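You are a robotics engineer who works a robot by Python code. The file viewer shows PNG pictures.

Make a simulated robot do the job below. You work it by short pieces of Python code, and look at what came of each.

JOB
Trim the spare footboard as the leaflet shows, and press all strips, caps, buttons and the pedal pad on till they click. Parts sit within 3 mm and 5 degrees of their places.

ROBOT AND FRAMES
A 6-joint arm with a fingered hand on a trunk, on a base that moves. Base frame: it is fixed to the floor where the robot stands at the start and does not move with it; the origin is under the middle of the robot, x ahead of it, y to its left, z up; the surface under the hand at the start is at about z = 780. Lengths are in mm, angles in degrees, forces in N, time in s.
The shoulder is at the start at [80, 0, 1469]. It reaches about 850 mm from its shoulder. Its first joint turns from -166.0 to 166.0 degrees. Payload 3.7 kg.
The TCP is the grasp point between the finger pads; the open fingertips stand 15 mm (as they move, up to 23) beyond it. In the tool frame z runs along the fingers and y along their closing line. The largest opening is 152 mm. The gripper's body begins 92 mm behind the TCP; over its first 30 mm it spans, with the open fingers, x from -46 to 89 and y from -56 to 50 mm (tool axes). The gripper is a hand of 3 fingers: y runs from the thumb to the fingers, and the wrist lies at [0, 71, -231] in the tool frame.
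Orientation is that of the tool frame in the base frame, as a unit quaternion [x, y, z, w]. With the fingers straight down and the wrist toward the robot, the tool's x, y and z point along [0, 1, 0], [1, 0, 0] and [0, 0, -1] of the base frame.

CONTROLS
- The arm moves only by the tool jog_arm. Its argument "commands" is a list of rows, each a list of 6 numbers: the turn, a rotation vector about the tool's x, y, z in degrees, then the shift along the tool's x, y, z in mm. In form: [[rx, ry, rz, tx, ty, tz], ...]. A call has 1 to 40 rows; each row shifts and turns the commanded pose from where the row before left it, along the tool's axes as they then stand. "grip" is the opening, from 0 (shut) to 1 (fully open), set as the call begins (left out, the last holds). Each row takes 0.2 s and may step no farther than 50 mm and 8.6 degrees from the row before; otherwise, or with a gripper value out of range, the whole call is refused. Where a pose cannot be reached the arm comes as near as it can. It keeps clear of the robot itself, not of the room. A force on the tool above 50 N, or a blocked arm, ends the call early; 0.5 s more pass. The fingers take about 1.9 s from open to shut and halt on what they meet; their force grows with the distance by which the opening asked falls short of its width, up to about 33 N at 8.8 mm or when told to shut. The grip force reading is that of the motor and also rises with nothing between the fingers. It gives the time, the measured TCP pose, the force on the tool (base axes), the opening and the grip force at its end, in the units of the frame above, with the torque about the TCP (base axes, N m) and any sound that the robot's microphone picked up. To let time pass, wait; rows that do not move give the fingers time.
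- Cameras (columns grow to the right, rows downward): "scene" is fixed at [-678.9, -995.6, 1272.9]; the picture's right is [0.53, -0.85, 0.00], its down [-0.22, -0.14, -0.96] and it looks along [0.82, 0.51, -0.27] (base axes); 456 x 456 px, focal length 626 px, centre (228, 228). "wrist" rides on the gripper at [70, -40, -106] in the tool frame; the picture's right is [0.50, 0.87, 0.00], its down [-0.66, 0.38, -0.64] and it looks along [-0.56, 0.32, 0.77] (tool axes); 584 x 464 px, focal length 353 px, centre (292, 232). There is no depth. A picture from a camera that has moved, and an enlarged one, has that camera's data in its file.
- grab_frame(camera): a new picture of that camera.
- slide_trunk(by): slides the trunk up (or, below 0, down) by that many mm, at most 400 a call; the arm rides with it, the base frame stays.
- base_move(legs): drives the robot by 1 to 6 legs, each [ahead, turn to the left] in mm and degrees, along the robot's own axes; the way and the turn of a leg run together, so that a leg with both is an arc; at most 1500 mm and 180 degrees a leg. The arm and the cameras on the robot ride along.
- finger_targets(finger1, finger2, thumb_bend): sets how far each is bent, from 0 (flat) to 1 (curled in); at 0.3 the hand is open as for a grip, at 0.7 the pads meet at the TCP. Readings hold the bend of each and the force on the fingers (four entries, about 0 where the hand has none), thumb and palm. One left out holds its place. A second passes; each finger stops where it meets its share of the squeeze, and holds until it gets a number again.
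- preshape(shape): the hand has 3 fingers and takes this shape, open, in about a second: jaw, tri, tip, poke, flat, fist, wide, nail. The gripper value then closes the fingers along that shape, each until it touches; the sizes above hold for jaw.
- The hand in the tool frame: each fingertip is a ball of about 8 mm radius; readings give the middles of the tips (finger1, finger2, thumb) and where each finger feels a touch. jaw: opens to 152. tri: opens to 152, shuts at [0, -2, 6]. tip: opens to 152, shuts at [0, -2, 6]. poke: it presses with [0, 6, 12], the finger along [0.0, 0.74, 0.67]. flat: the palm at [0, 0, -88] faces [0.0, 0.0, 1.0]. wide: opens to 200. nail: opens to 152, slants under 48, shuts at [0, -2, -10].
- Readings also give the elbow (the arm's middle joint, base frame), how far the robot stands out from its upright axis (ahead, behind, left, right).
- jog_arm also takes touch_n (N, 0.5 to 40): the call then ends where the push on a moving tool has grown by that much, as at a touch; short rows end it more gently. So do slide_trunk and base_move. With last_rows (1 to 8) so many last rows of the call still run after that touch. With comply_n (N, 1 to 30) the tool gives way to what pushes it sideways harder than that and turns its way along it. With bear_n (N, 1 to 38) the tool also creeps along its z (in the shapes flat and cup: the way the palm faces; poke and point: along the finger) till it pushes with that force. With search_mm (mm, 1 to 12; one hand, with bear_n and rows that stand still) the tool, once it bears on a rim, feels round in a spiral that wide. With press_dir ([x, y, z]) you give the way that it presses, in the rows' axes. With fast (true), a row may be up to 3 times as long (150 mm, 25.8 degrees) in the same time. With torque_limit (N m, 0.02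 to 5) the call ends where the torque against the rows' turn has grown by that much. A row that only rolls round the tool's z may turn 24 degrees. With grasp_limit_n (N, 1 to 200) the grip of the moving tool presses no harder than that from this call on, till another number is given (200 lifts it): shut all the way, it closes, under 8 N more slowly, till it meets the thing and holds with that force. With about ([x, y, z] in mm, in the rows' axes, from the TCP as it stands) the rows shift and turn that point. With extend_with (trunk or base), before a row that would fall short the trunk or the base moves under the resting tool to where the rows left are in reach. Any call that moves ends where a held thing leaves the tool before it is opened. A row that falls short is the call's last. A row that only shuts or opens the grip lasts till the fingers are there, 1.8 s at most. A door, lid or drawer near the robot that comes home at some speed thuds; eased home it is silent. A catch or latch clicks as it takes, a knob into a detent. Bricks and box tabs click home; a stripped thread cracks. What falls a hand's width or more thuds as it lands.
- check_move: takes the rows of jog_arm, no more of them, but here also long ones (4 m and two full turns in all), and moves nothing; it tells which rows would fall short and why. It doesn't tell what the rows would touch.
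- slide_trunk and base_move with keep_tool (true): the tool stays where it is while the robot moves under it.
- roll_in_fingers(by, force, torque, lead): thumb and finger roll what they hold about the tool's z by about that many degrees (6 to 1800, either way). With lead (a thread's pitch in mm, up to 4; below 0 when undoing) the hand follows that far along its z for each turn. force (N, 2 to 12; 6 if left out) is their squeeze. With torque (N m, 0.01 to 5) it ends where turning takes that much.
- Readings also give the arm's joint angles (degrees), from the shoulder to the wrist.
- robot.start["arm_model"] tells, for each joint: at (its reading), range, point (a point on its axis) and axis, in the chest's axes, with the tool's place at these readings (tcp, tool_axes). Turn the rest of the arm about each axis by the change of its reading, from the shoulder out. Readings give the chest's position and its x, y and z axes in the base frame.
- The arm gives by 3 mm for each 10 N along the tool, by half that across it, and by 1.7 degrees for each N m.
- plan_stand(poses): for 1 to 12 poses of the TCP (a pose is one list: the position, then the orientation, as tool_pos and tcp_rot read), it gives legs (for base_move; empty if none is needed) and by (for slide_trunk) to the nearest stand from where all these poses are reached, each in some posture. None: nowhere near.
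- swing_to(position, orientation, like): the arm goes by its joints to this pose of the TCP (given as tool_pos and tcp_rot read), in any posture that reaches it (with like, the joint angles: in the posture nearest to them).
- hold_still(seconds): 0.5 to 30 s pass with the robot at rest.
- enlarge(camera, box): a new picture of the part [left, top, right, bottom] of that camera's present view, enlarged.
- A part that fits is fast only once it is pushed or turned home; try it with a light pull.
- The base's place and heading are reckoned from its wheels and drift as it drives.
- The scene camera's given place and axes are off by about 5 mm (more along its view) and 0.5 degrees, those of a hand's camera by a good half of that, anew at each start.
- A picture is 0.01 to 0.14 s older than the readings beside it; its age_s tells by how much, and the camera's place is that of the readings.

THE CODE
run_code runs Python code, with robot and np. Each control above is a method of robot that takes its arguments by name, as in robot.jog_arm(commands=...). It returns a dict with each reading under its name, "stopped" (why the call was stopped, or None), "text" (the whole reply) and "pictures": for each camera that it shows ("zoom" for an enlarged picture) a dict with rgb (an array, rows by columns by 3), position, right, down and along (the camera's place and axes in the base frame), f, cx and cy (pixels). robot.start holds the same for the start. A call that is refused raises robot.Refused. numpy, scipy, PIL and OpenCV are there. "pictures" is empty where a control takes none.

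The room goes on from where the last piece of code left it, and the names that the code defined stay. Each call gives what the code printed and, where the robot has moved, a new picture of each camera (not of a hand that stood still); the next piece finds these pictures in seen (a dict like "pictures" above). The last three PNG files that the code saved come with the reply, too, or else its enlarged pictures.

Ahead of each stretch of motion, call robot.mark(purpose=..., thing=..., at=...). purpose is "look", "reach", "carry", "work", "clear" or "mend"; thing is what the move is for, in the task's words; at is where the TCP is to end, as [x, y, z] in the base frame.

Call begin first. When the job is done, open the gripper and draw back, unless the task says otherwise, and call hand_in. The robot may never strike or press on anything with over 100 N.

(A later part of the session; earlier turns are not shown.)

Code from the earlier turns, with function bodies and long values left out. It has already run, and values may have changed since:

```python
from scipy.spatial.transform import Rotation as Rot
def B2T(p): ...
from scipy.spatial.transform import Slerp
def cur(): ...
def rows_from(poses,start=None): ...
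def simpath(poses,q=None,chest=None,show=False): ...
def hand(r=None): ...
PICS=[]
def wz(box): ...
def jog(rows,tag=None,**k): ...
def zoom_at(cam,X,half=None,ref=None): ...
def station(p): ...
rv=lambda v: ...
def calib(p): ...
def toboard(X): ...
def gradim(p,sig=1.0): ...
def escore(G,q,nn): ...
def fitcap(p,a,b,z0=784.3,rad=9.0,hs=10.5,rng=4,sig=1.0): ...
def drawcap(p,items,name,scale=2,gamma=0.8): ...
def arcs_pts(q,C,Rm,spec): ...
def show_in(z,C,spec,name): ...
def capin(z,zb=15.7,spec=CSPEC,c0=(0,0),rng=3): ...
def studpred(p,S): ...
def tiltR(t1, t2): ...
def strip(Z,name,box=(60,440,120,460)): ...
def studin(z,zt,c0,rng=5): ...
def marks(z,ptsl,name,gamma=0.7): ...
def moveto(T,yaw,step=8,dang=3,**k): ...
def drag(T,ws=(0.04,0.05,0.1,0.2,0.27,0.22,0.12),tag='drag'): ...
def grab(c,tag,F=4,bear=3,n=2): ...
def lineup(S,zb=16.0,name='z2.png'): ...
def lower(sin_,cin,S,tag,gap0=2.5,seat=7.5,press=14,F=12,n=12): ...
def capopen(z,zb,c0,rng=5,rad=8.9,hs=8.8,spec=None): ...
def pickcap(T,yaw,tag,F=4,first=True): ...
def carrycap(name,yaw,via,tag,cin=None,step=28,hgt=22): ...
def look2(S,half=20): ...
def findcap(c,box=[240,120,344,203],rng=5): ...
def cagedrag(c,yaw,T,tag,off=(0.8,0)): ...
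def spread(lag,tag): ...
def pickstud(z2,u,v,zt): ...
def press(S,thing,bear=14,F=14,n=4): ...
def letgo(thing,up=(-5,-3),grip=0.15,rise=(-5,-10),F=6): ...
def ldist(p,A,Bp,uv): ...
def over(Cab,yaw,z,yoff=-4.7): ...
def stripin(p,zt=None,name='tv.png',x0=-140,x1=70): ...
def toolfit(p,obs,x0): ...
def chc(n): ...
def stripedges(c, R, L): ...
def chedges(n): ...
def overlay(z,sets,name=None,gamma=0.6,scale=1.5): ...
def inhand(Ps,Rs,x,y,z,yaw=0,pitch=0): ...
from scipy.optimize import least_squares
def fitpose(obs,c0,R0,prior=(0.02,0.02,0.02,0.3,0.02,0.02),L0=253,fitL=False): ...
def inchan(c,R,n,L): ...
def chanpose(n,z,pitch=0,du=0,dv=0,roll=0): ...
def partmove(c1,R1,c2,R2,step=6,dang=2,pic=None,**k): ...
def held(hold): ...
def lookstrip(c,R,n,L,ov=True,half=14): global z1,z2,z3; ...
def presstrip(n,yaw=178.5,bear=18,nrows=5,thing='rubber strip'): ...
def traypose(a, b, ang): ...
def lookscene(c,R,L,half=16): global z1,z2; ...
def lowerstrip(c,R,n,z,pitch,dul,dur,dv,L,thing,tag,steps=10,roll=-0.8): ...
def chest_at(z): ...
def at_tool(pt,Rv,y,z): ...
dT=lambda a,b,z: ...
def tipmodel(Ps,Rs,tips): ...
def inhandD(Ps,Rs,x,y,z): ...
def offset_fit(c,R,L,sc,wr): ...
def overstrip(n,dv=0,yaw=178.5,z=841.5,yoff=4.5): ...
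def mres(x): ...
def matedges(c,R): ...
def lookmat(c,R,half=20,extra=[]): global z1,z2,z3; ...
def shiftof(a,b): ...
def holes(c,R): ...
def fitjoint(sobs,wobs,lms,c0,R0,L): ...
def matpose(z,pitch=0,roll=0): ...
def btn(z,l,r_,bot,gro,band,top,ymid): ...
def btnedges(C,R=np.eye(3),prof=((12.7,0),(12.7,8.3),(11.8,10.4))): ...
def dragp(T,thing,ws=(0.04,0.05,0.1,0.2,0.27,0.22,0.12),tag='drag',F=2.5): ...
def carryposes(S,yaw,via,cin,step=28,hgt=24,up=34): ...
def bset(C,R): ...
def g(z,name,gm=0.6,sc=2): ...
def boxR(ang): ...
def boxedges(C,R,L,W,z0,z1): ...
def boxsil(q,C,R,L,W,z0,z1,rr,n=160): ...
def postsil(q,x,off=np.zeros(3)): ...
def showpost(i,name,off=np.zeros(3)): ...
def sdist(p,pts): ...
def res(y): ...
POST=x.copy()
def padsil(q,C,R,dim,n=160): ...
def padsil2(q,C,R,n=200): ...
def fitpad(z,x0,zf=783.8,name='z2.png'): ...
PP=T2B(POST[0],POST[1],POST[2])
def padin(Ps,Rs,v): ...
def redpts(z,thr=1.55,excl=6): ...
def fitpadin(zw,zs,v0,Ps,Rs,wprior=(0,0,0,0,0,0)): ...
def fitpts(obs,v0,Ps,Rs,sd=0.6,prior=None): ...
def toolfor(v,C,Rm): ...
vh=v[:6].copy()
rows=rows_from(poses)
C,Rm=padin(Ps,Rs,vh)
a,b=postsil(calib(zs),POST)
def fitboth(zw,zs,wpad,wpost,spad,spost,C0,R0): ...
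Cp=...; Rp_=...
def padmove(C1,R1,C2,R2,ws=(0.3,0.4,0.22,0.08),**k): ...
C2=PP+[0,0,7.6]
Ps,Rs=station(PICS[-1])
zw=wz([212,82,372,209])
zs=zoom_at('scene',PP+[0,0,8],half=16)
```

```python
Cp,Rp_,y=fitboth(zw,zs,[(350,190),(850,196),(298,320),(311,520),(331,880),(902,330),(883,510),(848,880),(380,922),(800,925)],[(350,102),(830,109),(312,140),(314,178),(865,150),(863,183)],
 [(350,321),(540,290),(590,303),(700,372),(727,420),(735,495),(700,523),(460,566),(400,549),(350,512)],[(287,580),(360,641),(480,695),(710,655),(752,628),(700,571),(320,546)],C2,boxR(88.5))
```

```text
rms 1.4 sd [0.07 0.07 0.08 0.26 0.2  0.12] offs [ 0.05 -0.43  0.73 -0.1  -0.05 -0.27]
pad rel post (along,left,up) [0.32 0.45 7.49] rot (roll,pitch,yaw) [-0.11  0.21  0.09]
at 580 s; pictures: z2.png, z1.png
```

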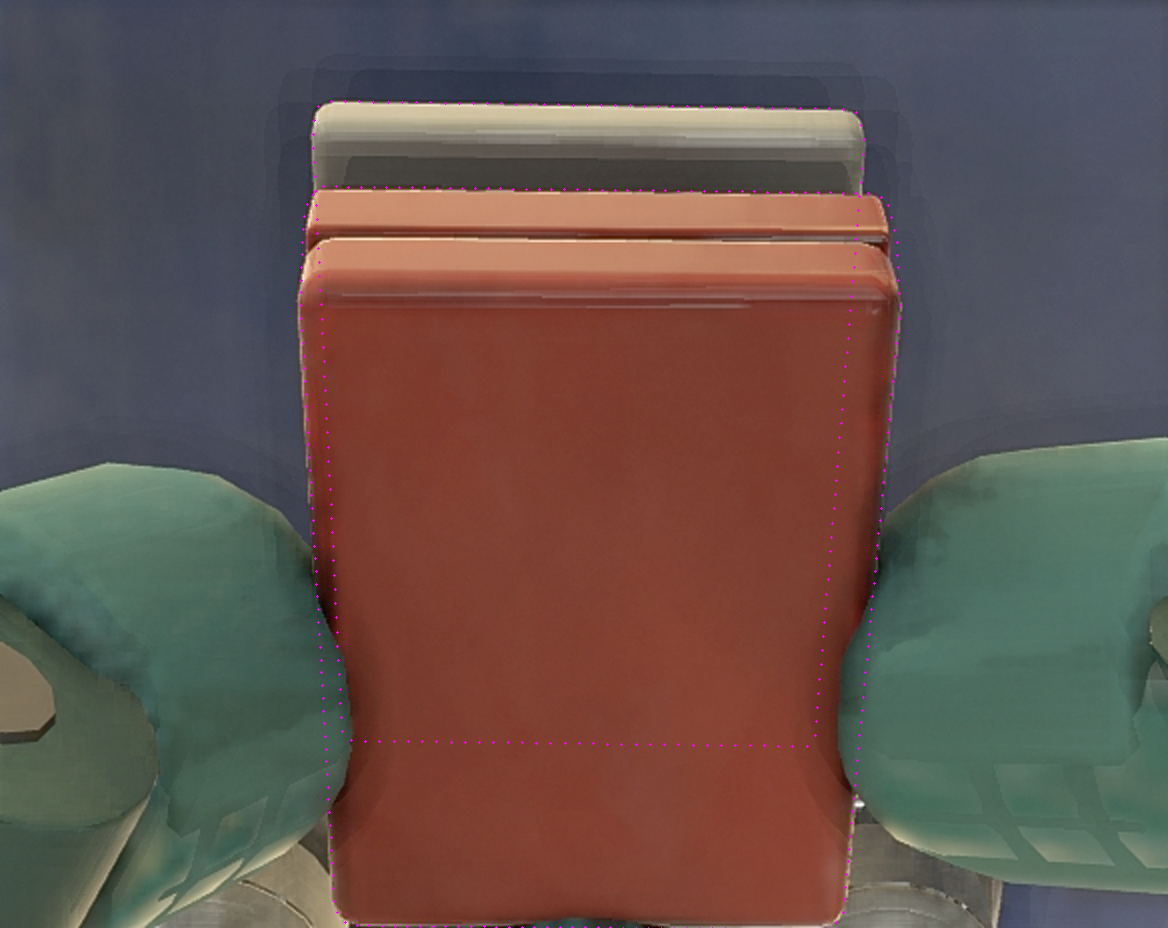

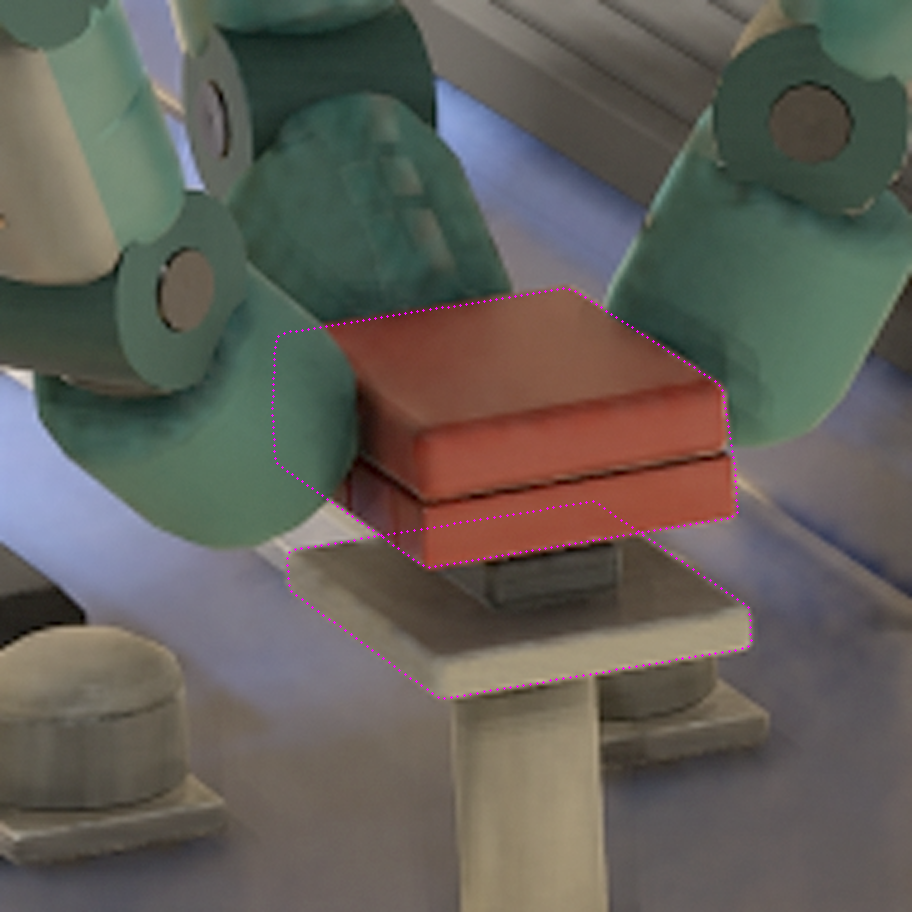

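```python
Rp=boxR(88.5); Ps,Rs=station(PICS[-1])
dl=Rs.T@(Rp@np.array([-0.22,-0.45,0])); dn=Rs.T@np.array([0,0,-1.0])
rows=[[0,0,0,*(dl*.7+dn*.7)],[0,0,0,*(dl*.3+dn*.9)]]+[[0,0,0,*(dn*0.9)]]*10
r=jog([[float(a) for a in w] for w in rows],touch_n=2.5,tag='padlow'); hand()
Ps,Rs=station(PICS[-1]); print(B2T(Ps).round(1))
zw=wz([212,87,372,214]); zs=zoom_at('scene',PP+[0,0,8],half=16)
for z,nm in ((zw,'z2.png'),(zs,'z1.png')): marks(z,[],nm)
```

```text
t 581.9 T [342.  171.  854.9] yawT 149.58 tilt [ 0.02 -1.22] F [0.9, -0.8, 1.2] w 24.2 gf 4.7 stop stopped in row 8: the force on the tool changed by as much as was asked; the commanded pose now lies on the row's line, as far along as the tool got
    touch: [[16.6, 6.6, 5.1], [-1.5, 0.4, 6.6], [2.8, -16.4, 6.3]] | joints allow a turn about the tool's z of: [10.0, -60.0] | stopped in row 8: the force on the tool changed by as much as was asked; the commanded pose now lies on the row's line, as far along as the tool got
   tips [[20.6, 11.8, 5.3], [-6.0, 3.8, 4.5], [-0.5, -23.3, 5.4]] ff [3.3, 2.9, 0.0, 0.0, 3.6, 0.1] bend [0.62, 0.71, 0.62] q [-60.1, 0.7, 0.0, 120.4, -43.3, -109.1, -117.6] chest z 1319.7 tq [0.0, 0.01, 0.0]
[341.8 171.5 854.4]
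at 582 s; pictures: scene, wrist, z2.png, z1.png
```

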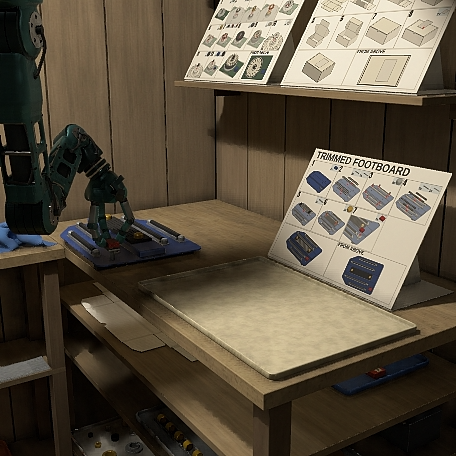

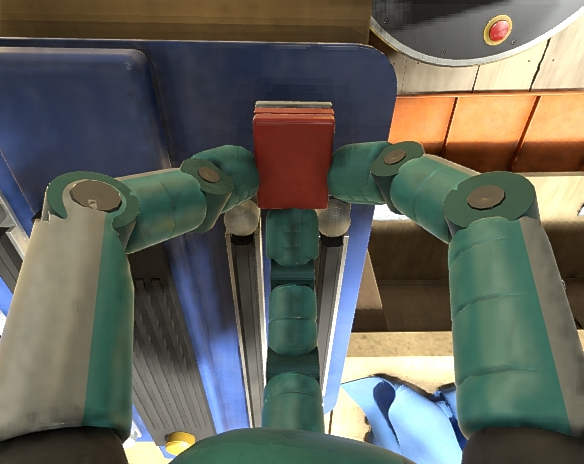

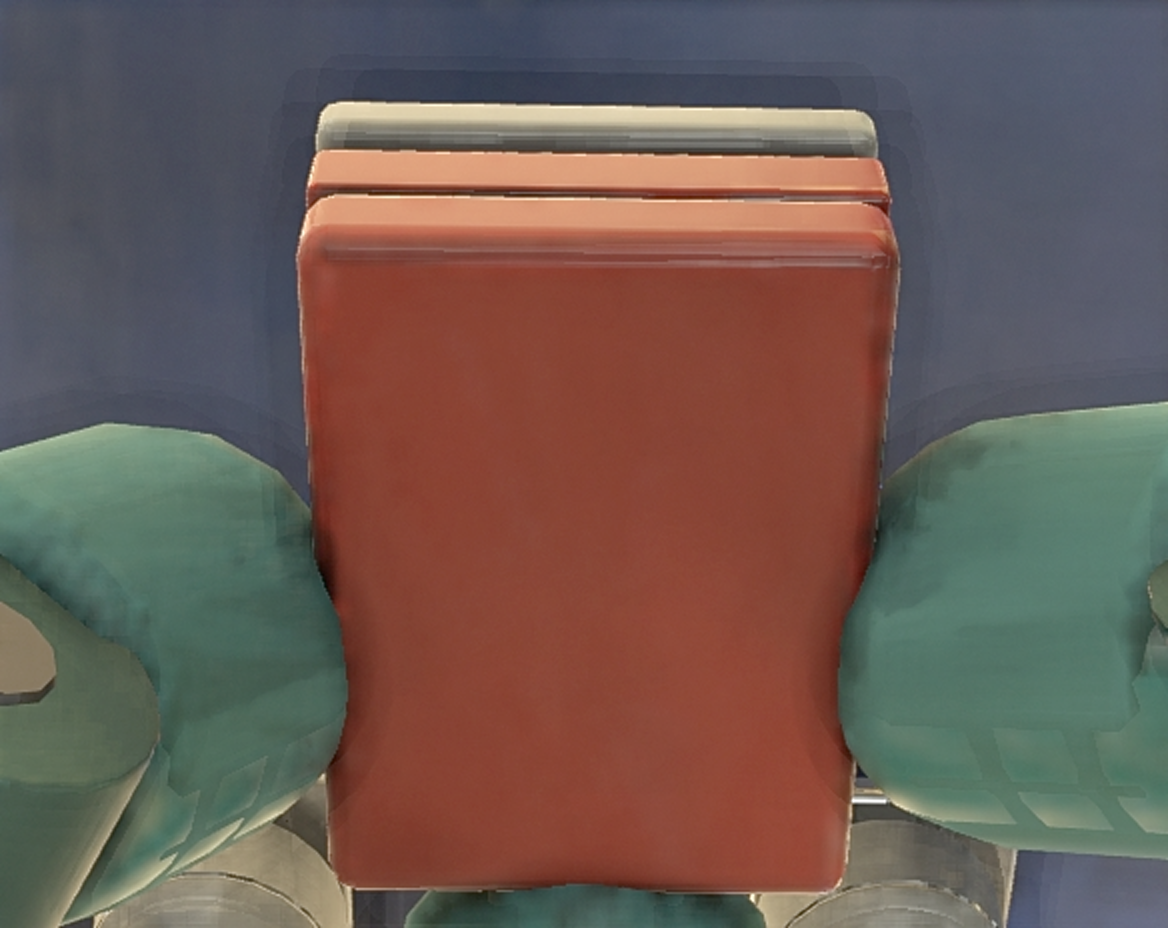

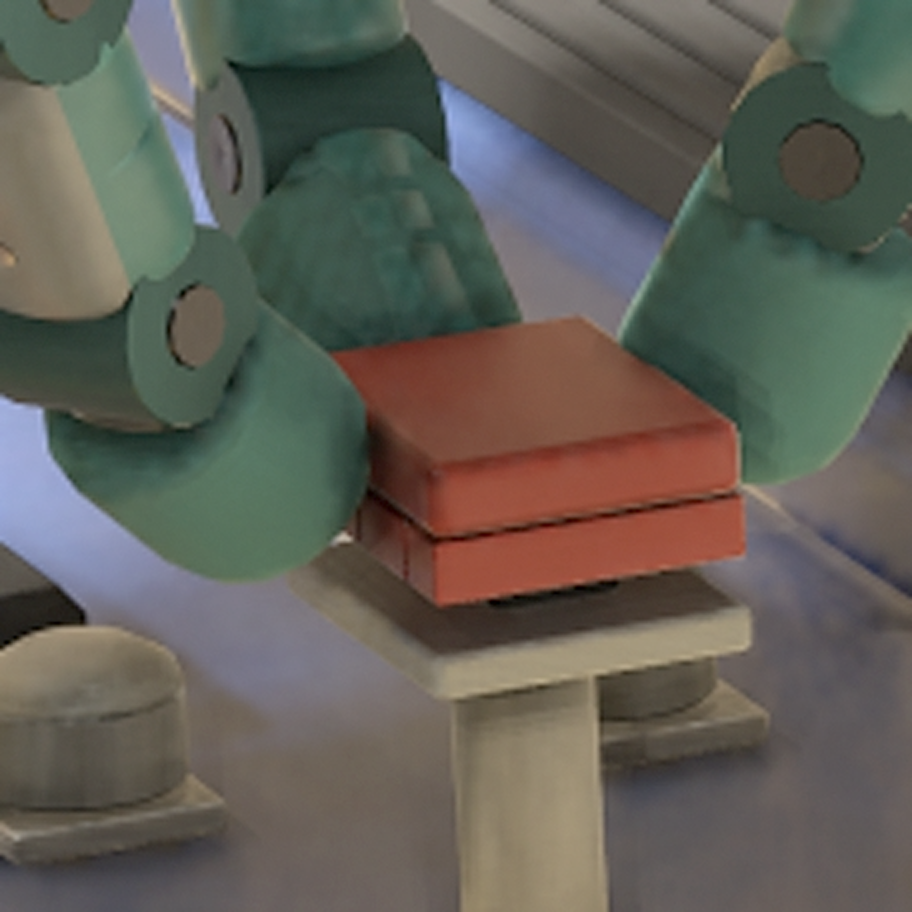

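```python
Cp,Rp_,y=fitboth(zw,zs,[(350,151),(850,157),(298,280),(310,480),(330,845),(900,290),(882,470),(847,845),(380,888),(800,890)],[(350,102),(840,110),(317,135),(876,142)],
 [(355,350),(550,320),(600,334),(710,410),(740,460),(746,530),(710,562),(470,601),(410,585),(362,548)],[(360,641),(480,695),(710,655),(752,628),(715,583),(300,592)],PP+[0,0,4.6],boxR(88.5))
```

```text
rms 1.3 sd [0.08 0.07 0.09 0.27 0.2  0.12] offs [-0.39  0.05  0.24 -0.02 -0.08 -0.25]
pad rel post (along,left,up) [-0.55  0.17  4.75] rot (roll,pitch,yaw) [ 0.32 -1.14  0.18]
at 582 s; pictures: z2.png, z1.png
```

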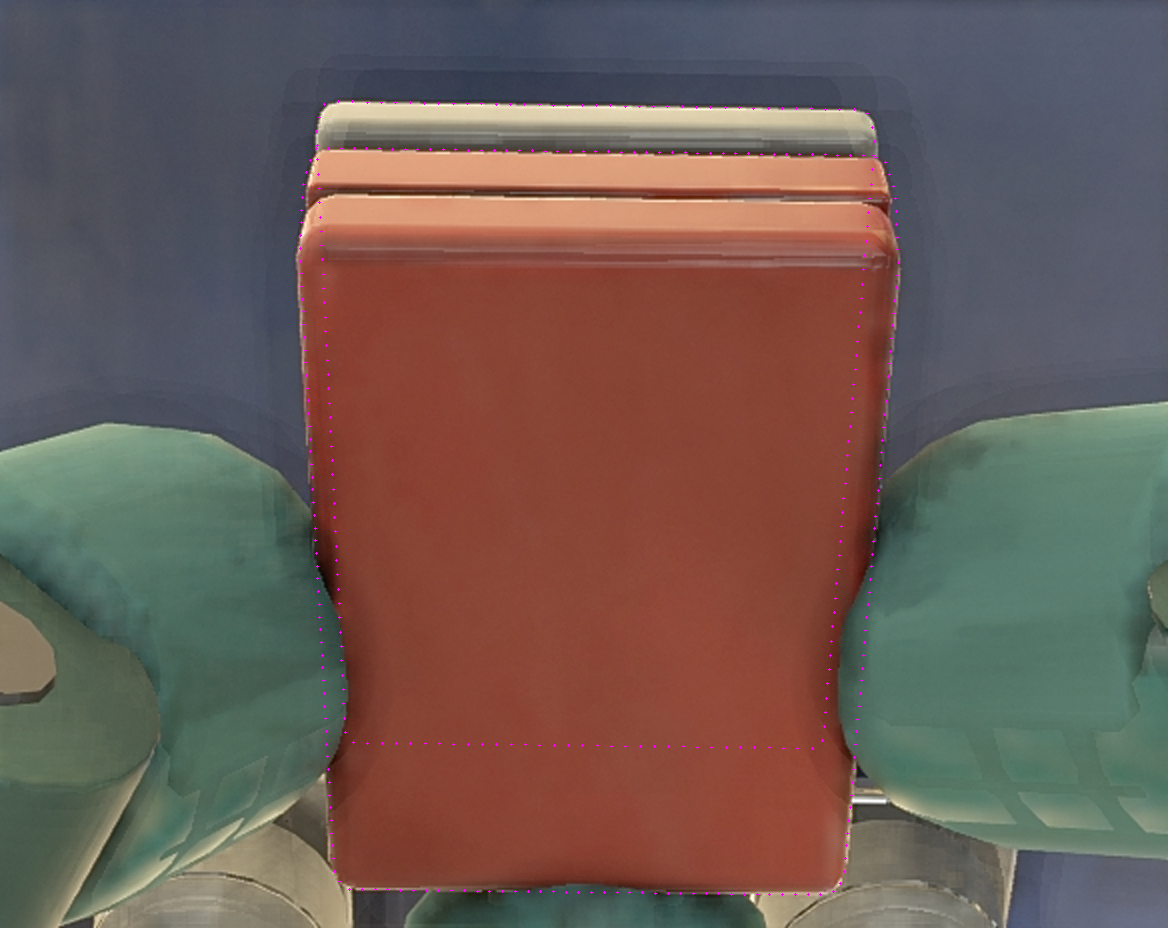

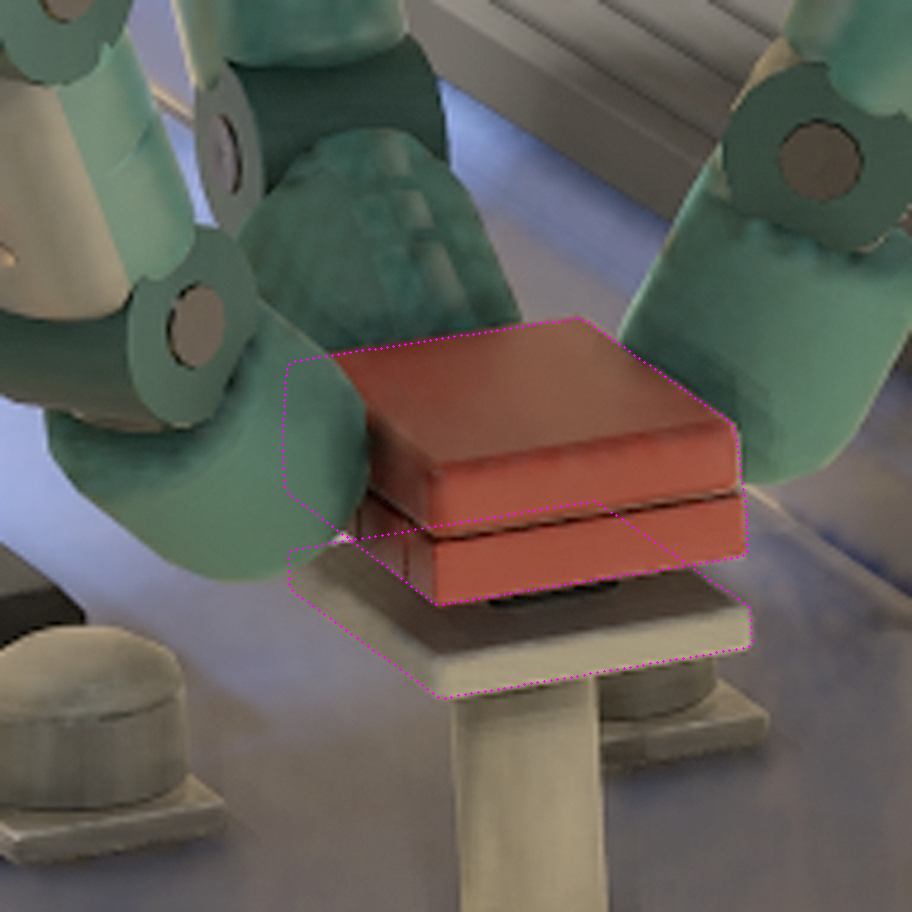

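```python
Ps,Rs=station(PICS[-1])
dl=Rs.T@(Rp@np.array([0.7,-0.15,0])); dn=Rs.T@np.array([0,0,-1.0])
rows=[[0,0,0,*(dl*.8-dn*.5)],[0,0,0,*(dl*.2)]]+[[0,0,0,*(dn*0.9)]]*10
r=jog([[float(a) for a in w] for w in rows],touch_n=3,tag='padlow2'); hand()
Ps,Rs=station(PICS[-1]); print(B2T(Ps).round(1))
zw=wz([212,87,372,214]); zs=zoom_at('scene',PP+[0,0,8],half=16)
for z,nm in ((zw,'z2.png'),(zs,'z1.png')): marks(z,[],nm)
```

```text
t 584.4 T [341.7 172.8 849.2] yawT 149.58 tilt [ 0.02 -1.22] F [-0.5, -1.2, 0.4] w 24.4 gf 4.9 stop stopped in row 10: the force on the tool changed by as much as was asked; the commanded pose now lies on the row's line, as far along as the tool got
    touch: [[17.2, 6.7, 4.8], [-1.3, -0.2, 4.7], [3.1, -17.8, 6.0]] | joints allow a turn about the tool's z of: [10.0, -60.0] | heard: snap | stopped in row 10: the force on the tool changed by as much as was asked; the commanded pose now lies on the row's line, as far along as the tool got
   tips [[20.6, 11.8, 5.3], [-6.0, 3.8, 4.5], [-0.5, -23.3, 5.4]] ff [3.3, 2.5, 0.1, 0.0, 3.4, 0.1] bend [0.62, 0.71, 0.62] q [-60.3, 0.6, 0.0, 119.5, -43.1, -108.4, -116.7] chest z 1319.7 tq [-0.08, -0.04, 0.01]
[342.7 172.7 849.7]
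at 584 s; pictures: scene, wrist, z2.png, z1.png
```

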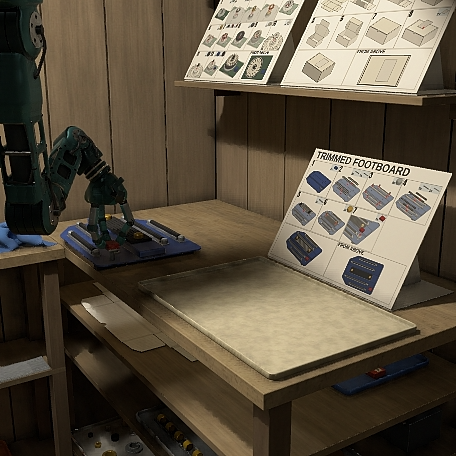

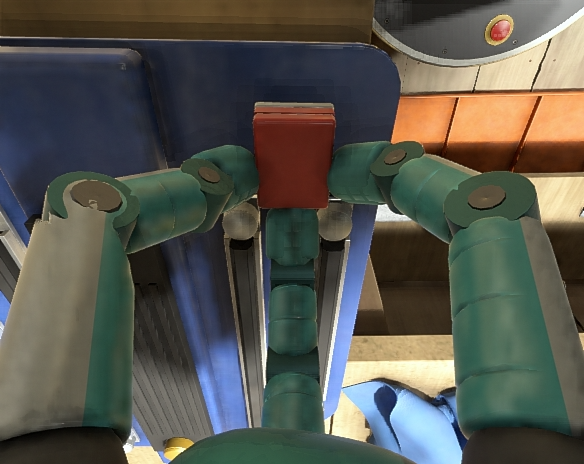

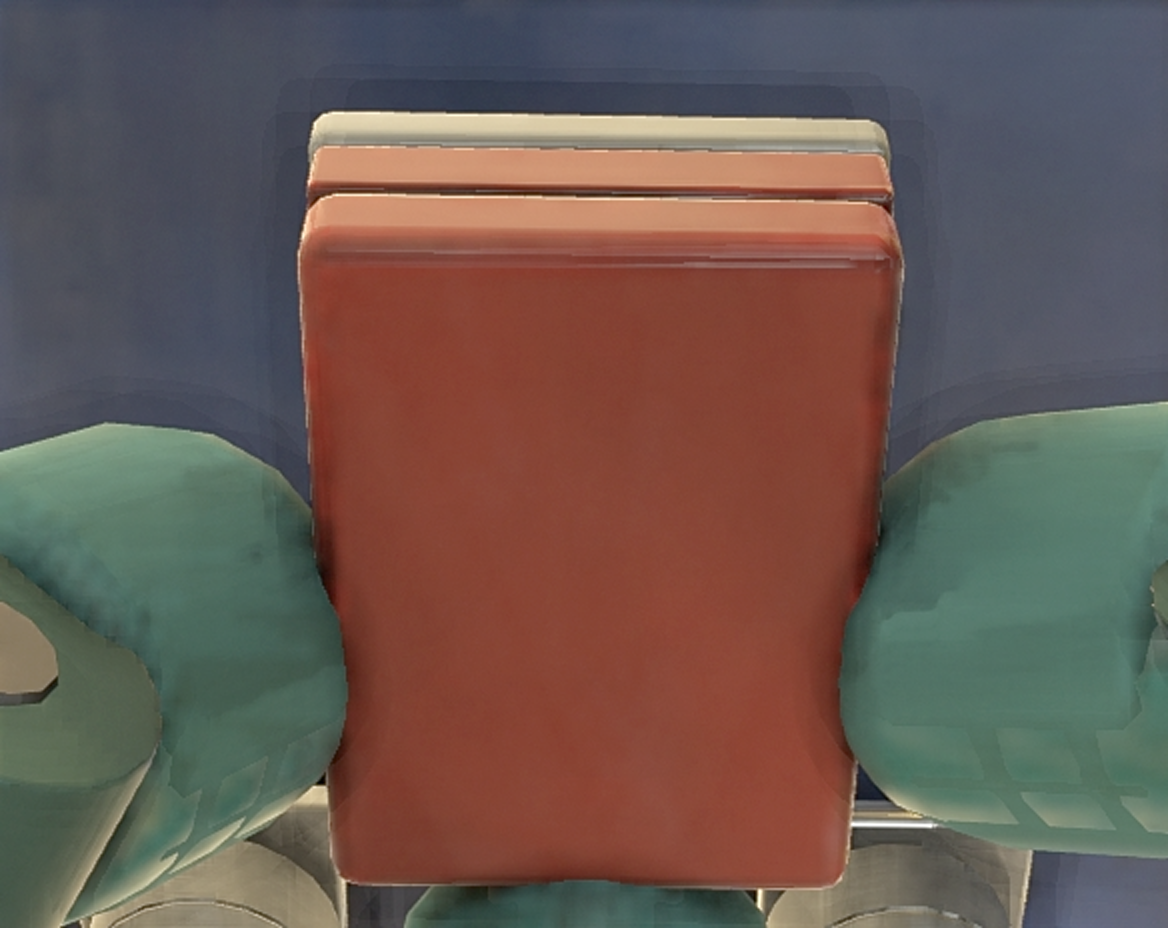

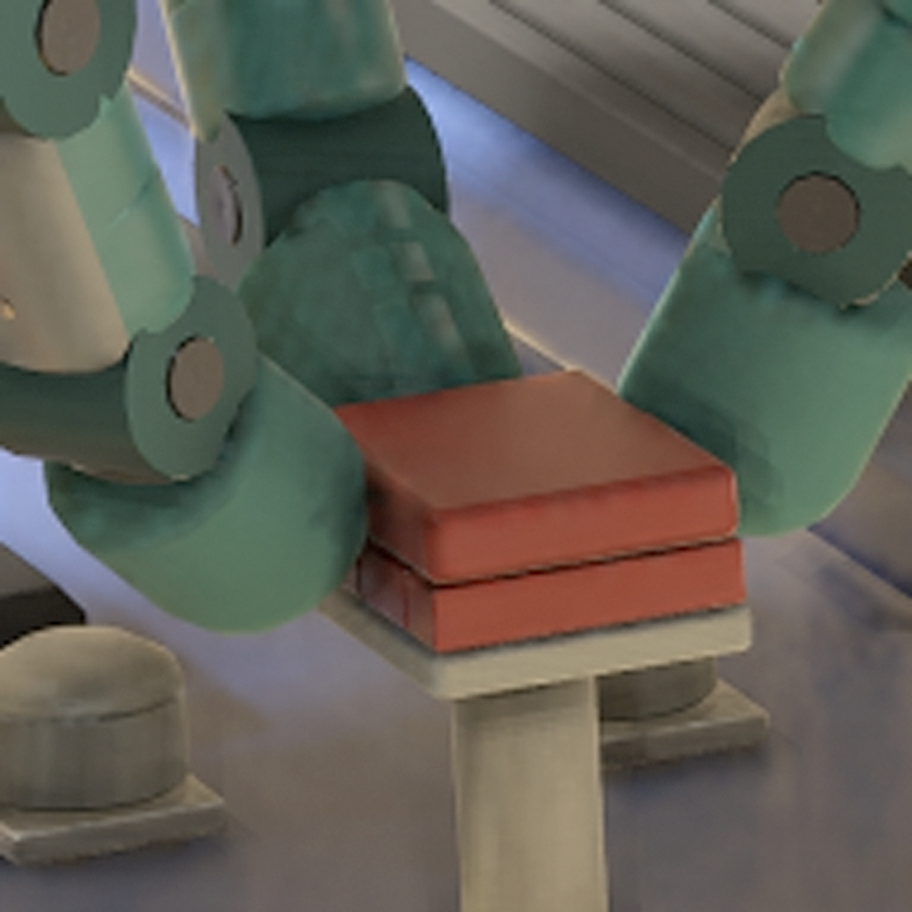

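```python
robot.mark(purpose='work',thing='pedal pad (press home, light pull to check)',at=(cur()[0]+[0,0,1]).tolist())
r=jog([[0,0,0,0,0,0]]*3,grasp_limit_n=9,bear_n=8,tag='padpress'); hand()
print(B2T(station(PICS[-1])[0]).round(1))
zs1=zoom_at('scene',PP+[0,0,8],half=16); marks(zs1,[],'z3.png')
r=jog([[0,0,0,0,0,-4],[0,0,0,0,0,-3],[0,0,0,0,0,-1.5],[0,0,0,0,0,0],[0,0,0,0,0,0]],tag='padpull'); hand()
print(B2T(station(PICS[-1])[0]).round(1))
zw=wz([212,87,372,214]); zs=zoom_at('scene',PP+[0,0,8],half=16)
for z,nm in ((zw,'z2.png'),(zs,'z1.png')): marks(z,[],nm)
```

```text
t 585.5 T [341.8 172.8 848.7] yawT 149.58 tilt [ 0.25 -1.31] F [0.1, 0.2, 6.2] w 25.1 gf 8.7 stop None
    mean force: [-0.31, 0.47, 4.71] | touch: [[16.4, 5.1, 4.6], [0.2, 0.4, 5.2], [3.1, -17.5, 5.8]] | joints allow a turn about the tool's z of: [10.0, -60.0]
   tips [[20.6, 11.8, 5.3], [-5.2, 3.2, 4.8], [0.4, -21.5, 5.1]] ff [7.6, 5.9, 0.0, 0.0, 7.6, 0.1] bend [0.63, 0.71, 0.62] q [-60.3, 0.5, 0.0, 119.1, -43.0, -108.0, -116.4] chest z 1319.0 tq [-0.03, 0.03, 0.01]
[342.2 172.1 848.7]
t 587.0 T [341.7 172.6 854.6] yawT 149.58 tilt [ 0.18 -1.23] F [-0.5, -0.3, 0.2] w 25.1 gf 9.4 stop None
    mean force: [-0.11, 0.25, -0.23] | touch: [[17.3, 5.5, 5.1], [-0.1, -0.1, 5.0], [3.3, -16.9, 4.6]] | joints allow a turn about the tool's z of: [10.0, -60.0] | heard: pop
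   tips [[20.6, 11.8, 5.3], [-5.7, 3.5, 5.3], [0.4, -21.5, 5.1]] ff [7.2, 4.5, 0.0, 0.0, 7.4, 0.0] bend [0.63, 0.71, 0.62] q [-60.3, 0.9, 0.0, 120.2, -43.3, -109.1, -117.3] chest z 1320.0 tq [-0.03, 0.01, 0.01]
[342.  172.8 854.2]
at 587 s; pictures: scene, wrist, z3.png, z2.png, z1.png
```

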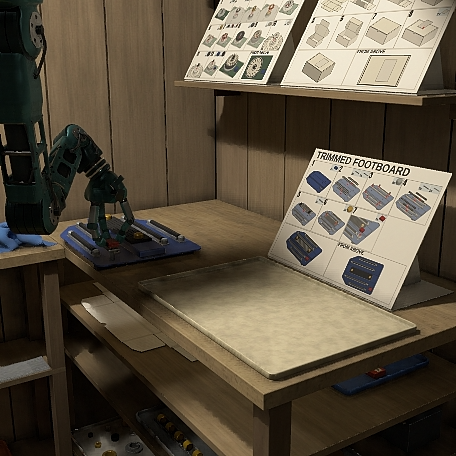

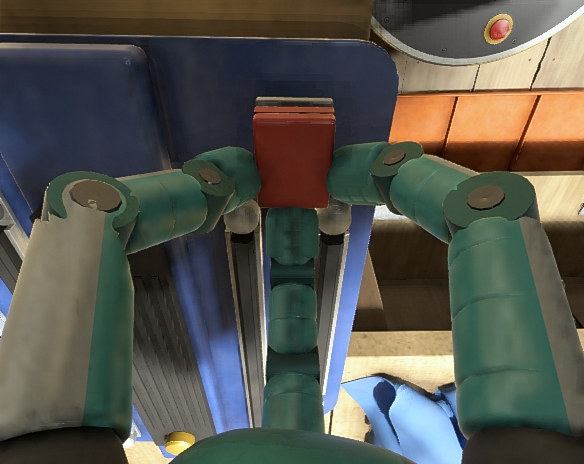

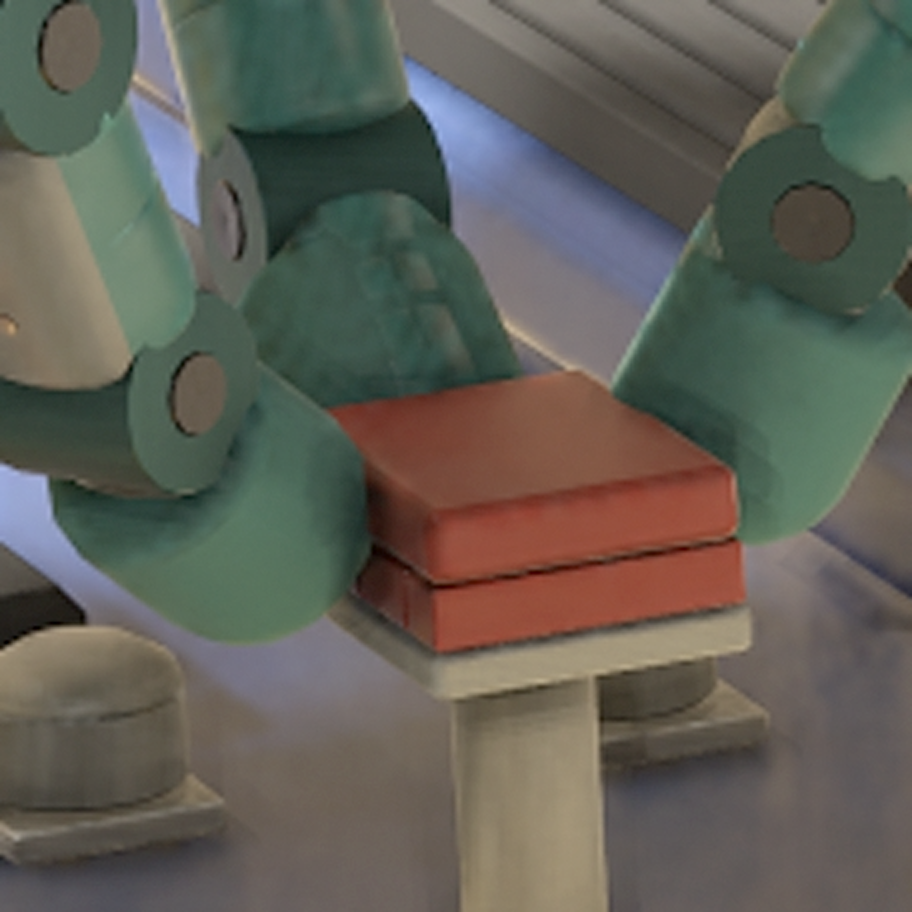

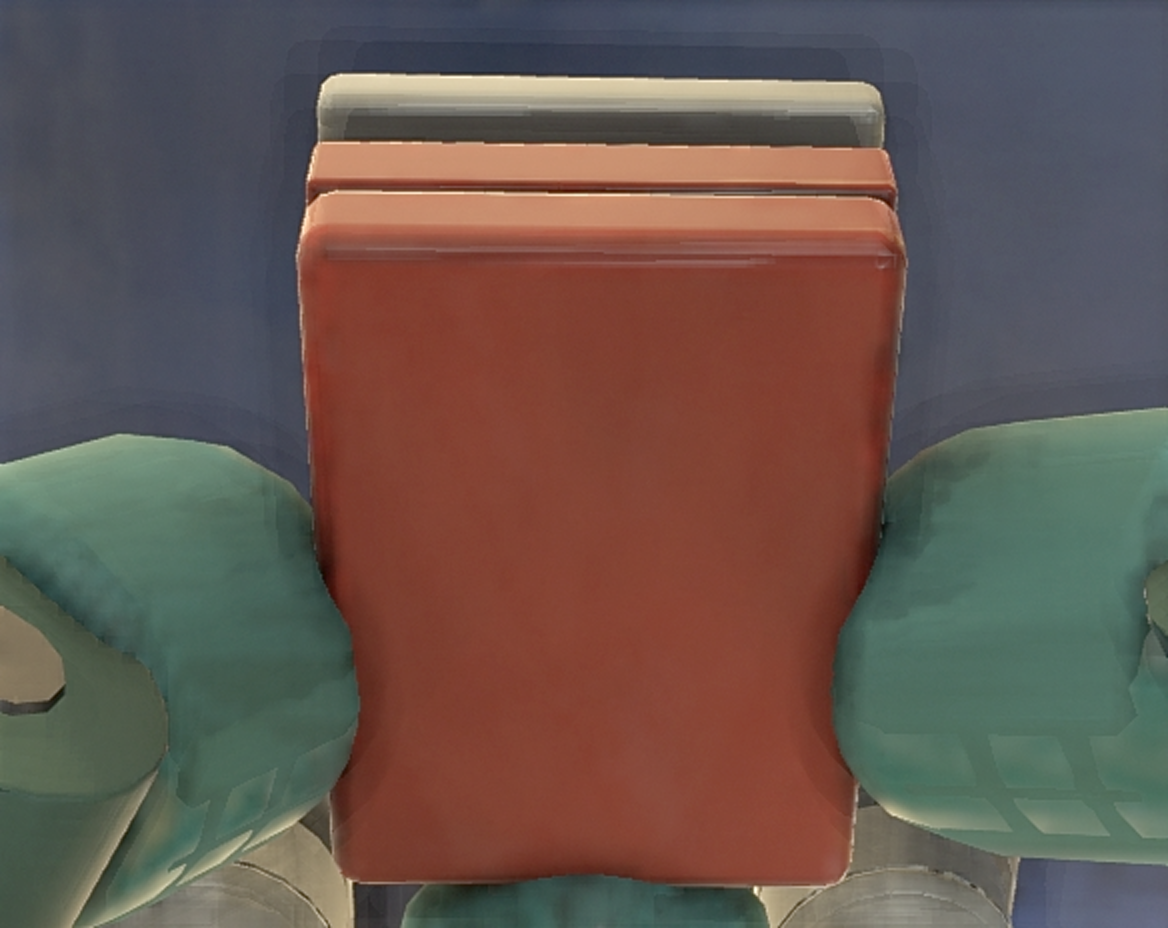

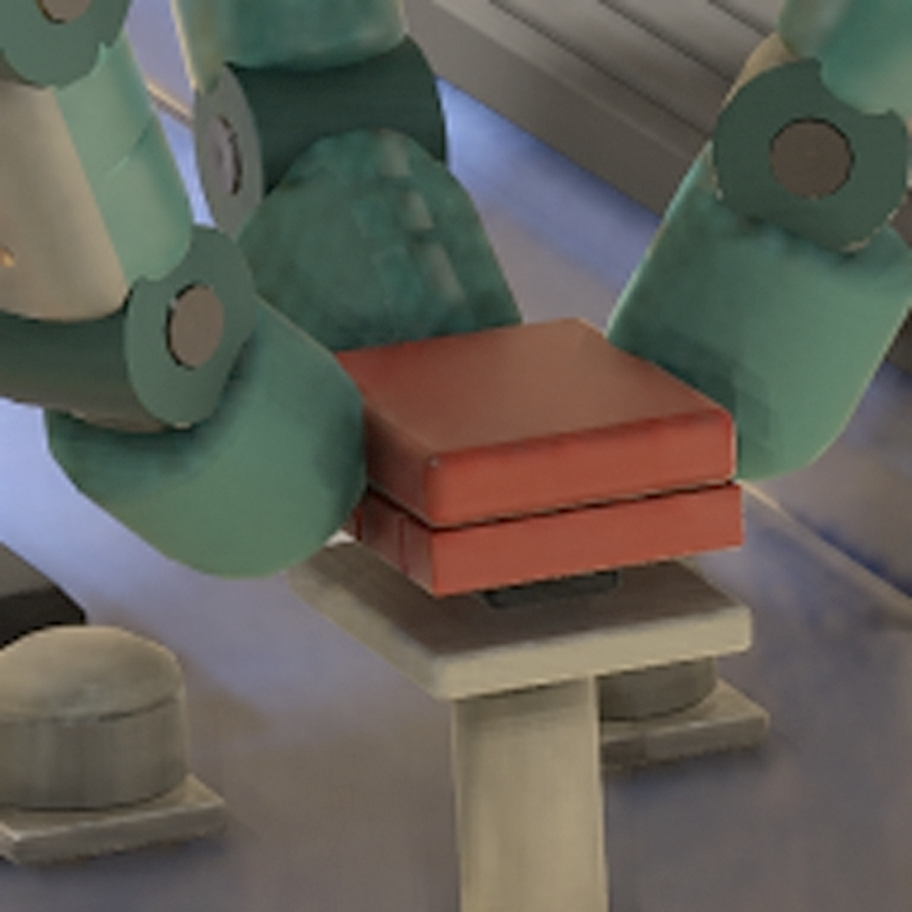

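```python
robot.mark(purpose='mend',thing='pedal pad (pulled off; lift clear and press home again)',at=(cur()[0]-[0,0,5]).tolist())
Ps,Rs=station(PICS[-1]); dn=Rs.T@np.array([0,0,-1.0])
r=jog([[0,0,0,*map(float,-dn*2.0)],[0,0,0,*map(float,-dn*1.5)]],tag='padclear'); hand()
Ps,Rs=station(PICS[-1]); print(B2T(Ps).round(1))
zw=wz([212,84,372,211]); zs=zoom_at('scene',PP+[0,0,8],half=16)
for z,nm in ((zw,'z2.png'),(zs,'z1.png')): marks(z,[],nm)
```

```text
t 587.9 T [342.5 172.7 857.2] yawT 149.58 tilt [ 0.18 -1.23] F [-0.1, 0.5, -0.6] w 25.1 gf 8.6 stop None
    touch: [[17.4, 6.0, 4.6], [0.7, -0.3, 5.2], [3.2, -16.8, 3.9]] | joints allow a turn about the tool's z of: [10.0, -60.0]
   tips [[20.6, 11.8, 5.3], [-5.7, 3.5, 5.3], [0.4, -21.5, 5.1]] ff [7.2, 4.6, 0.0, 0.1, 7.5, 0.0] bend [0.63, 0.71, 0.62] q [-60.3, 1.1, 0.0, 120.7, -43.5, -109.6, -117.9] chest z 1320.0 tq [0.01, 0.0, 0.02]
[342.8 172.9 857.2]
at 588 s; pictures: scene, wrist, z2.png, z1.png
```

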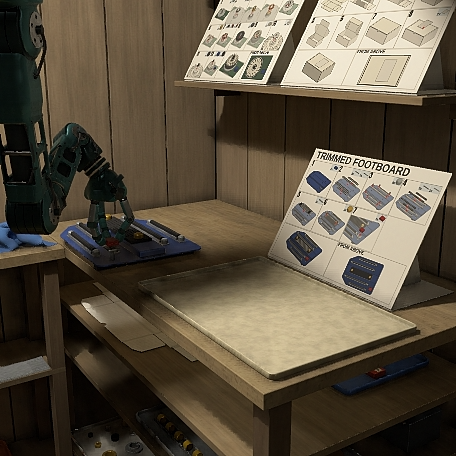

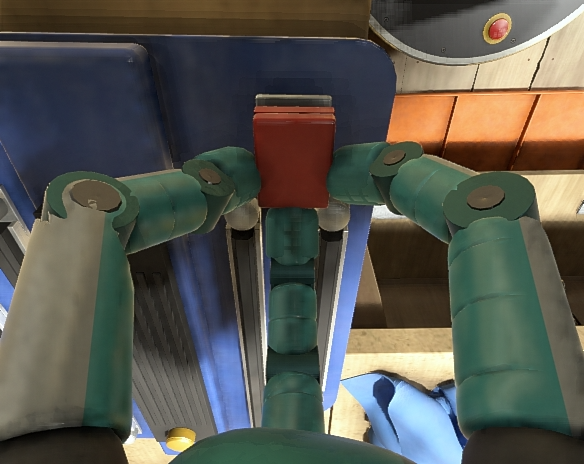

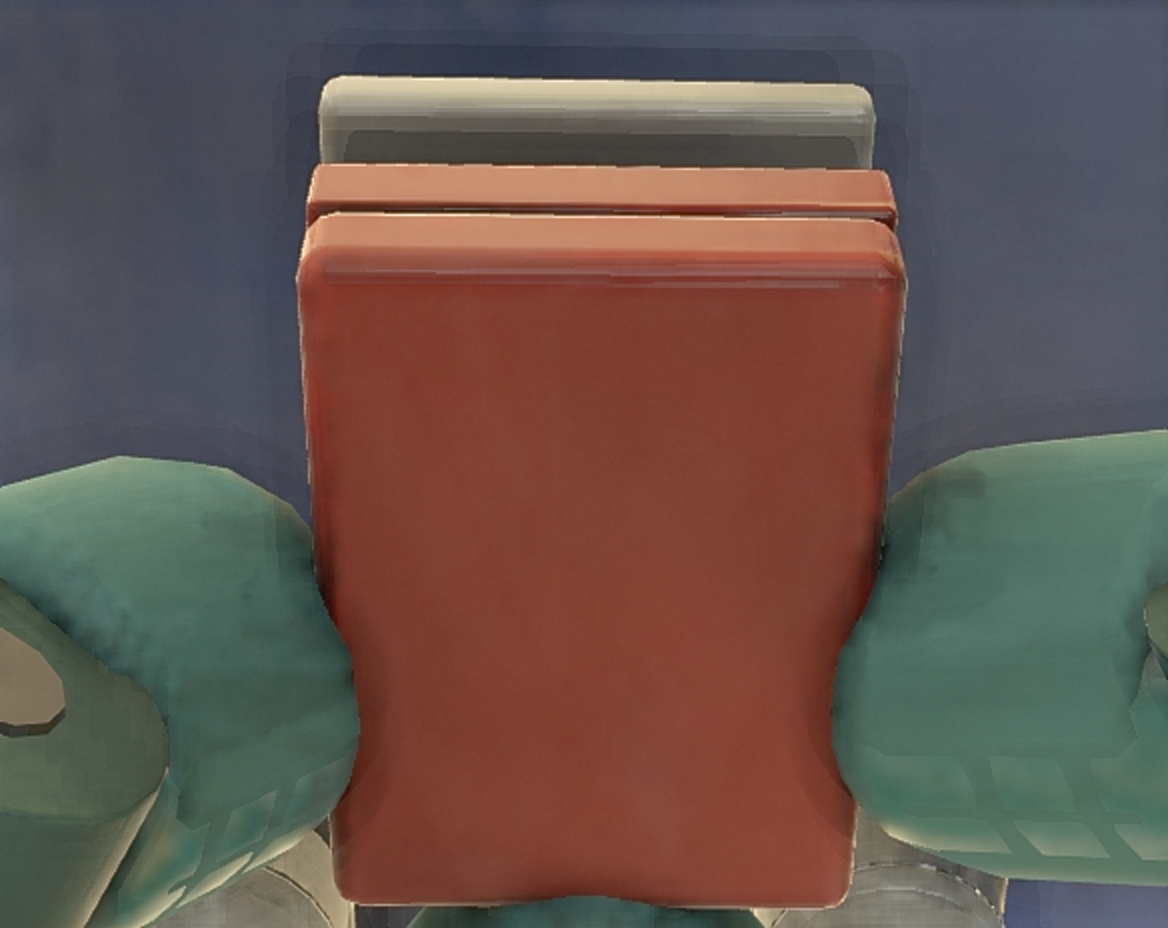

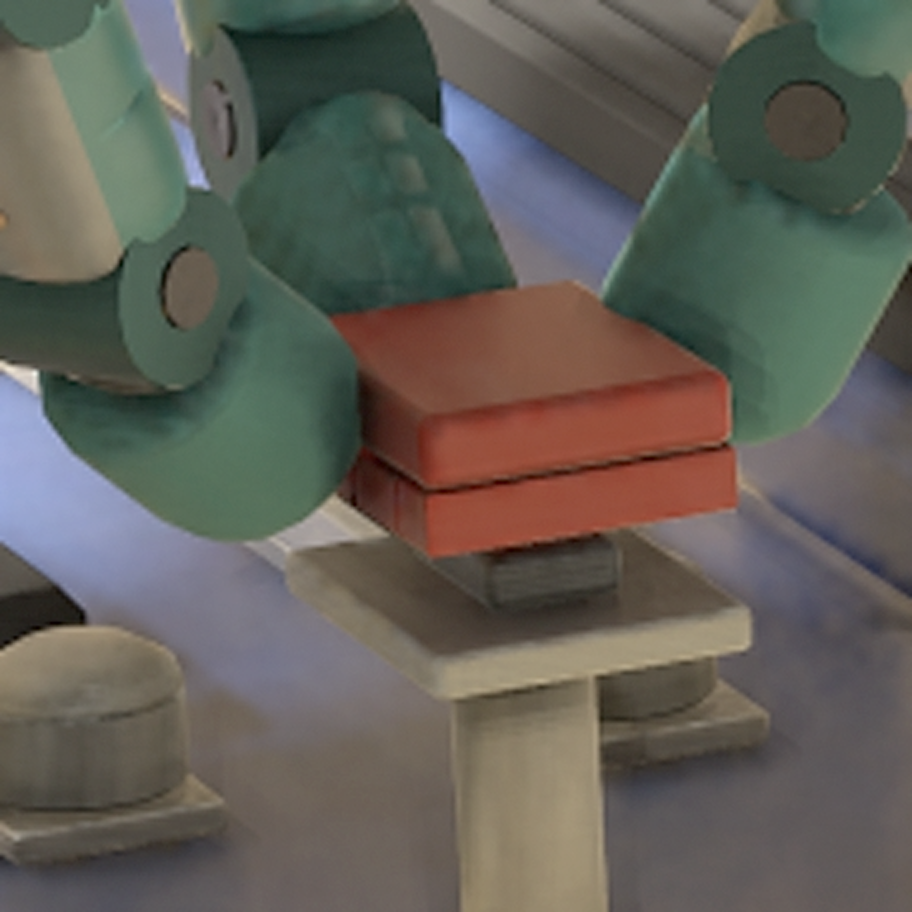

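```python
Cp,Rp_,y=fitboth(zw,zs,[(350,164),(850,170),(298,300),(310,500),(331,860),(905,310),(887,490),(850,860),(380,904),(800,907)],[(350,76),(840,84),(319,120),(320,155),(875,125),(873,158)],
 [(350,313),(545,284),(595,297),(705,365),(731,410),(738,485),(700,515),(460,553),(400,537),(352,503)],[(287,580),(360,641),(480,695),(710,655),(752,628),(700,571),(320,546)],PP+[0,0,8],boxR(88.5))
e=Rp.T@(Cp-PP); Ps,Rs=station(PICS[-1])
dl=Rs.T@(Rp@np.array([(0.15-e[0])*0.8,(0.1-e[1])*0.8,0])); dn=Rs.T@np.array([0,0,-1.0]); print(dl)
rows=[[0,0,0,*(dl*.7+dn*.9)],[0,0,0,*(dl*.3+dn*1.1)]]+[[0,0,0,*(dn*0.9)]]*12
r=jog([[float(a) for a in w] for w in rows],touch_n=3.5,grasp_limit_n=7,tag='padlow3'); hand()
Ps,Rs=station(PICS[-1]); print(B2T(Ps).round(1))
zw=wz([212,87,372,214]); zs=zoom_at('scene',PP+[0,0,8],half=16)
for z,nm in ((zw,'z2.png'),(zs,'z1.png')): marks(z,[],nm)
```

```text
rms 1.22 sd [0.07 0.07 0.08 0.26 0.2  0.12] offs [ 0.38 -0.42  0.51 -0.12 -0.03 -0.24]
pad rel post (along,left,up) [0.07 0.21 8.21] rot (roll,pitch,yaw) [0.39 0.64 0.09]
[-0.1  -0.04 -0.  ]
t 590.8 T [342.5 173.1 848.7] yawT 149.58 tilt [ 0.09 -1.3 ] F [0.4, 0.9, 0.7] w 25.1 gf 7.0 stop stopped in row 12: the force on the tool changed by as much as was asked; the commanded pose now lies on the row's line, as far along as the tool got
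    touch: [[16.8, 5.6, 5.0], [0.5, -0.2, 4.8], [3.1, -16.9, 4.7]] | joints allow a turn about the tool's z of: [10.0, -60.0] | heard: snap | stopped in row 12: the force on the tool changed by as much as was asked; the commanded pose now lies on the row's line, as far along as the tool got
   tips [[20.6, 11.8, 5.3], [-5.7, 3.5, 5.3], [0.4, -21.5, 5.1]] ff [5.8, 3.8, 0.1, 0.1, 6.2, 0.0] bend [0.63, 0.71, 0.62] q [-60.3, 0.6, 0.0, 119.3, -43.0, -108.3, -116.6] chest z 1320.0 tq [-0.04, -0.01, -0.01]
[342.5 173.1 848.9]
at 591 s; pictures: scene, wrist, z2.png, z1.png
```

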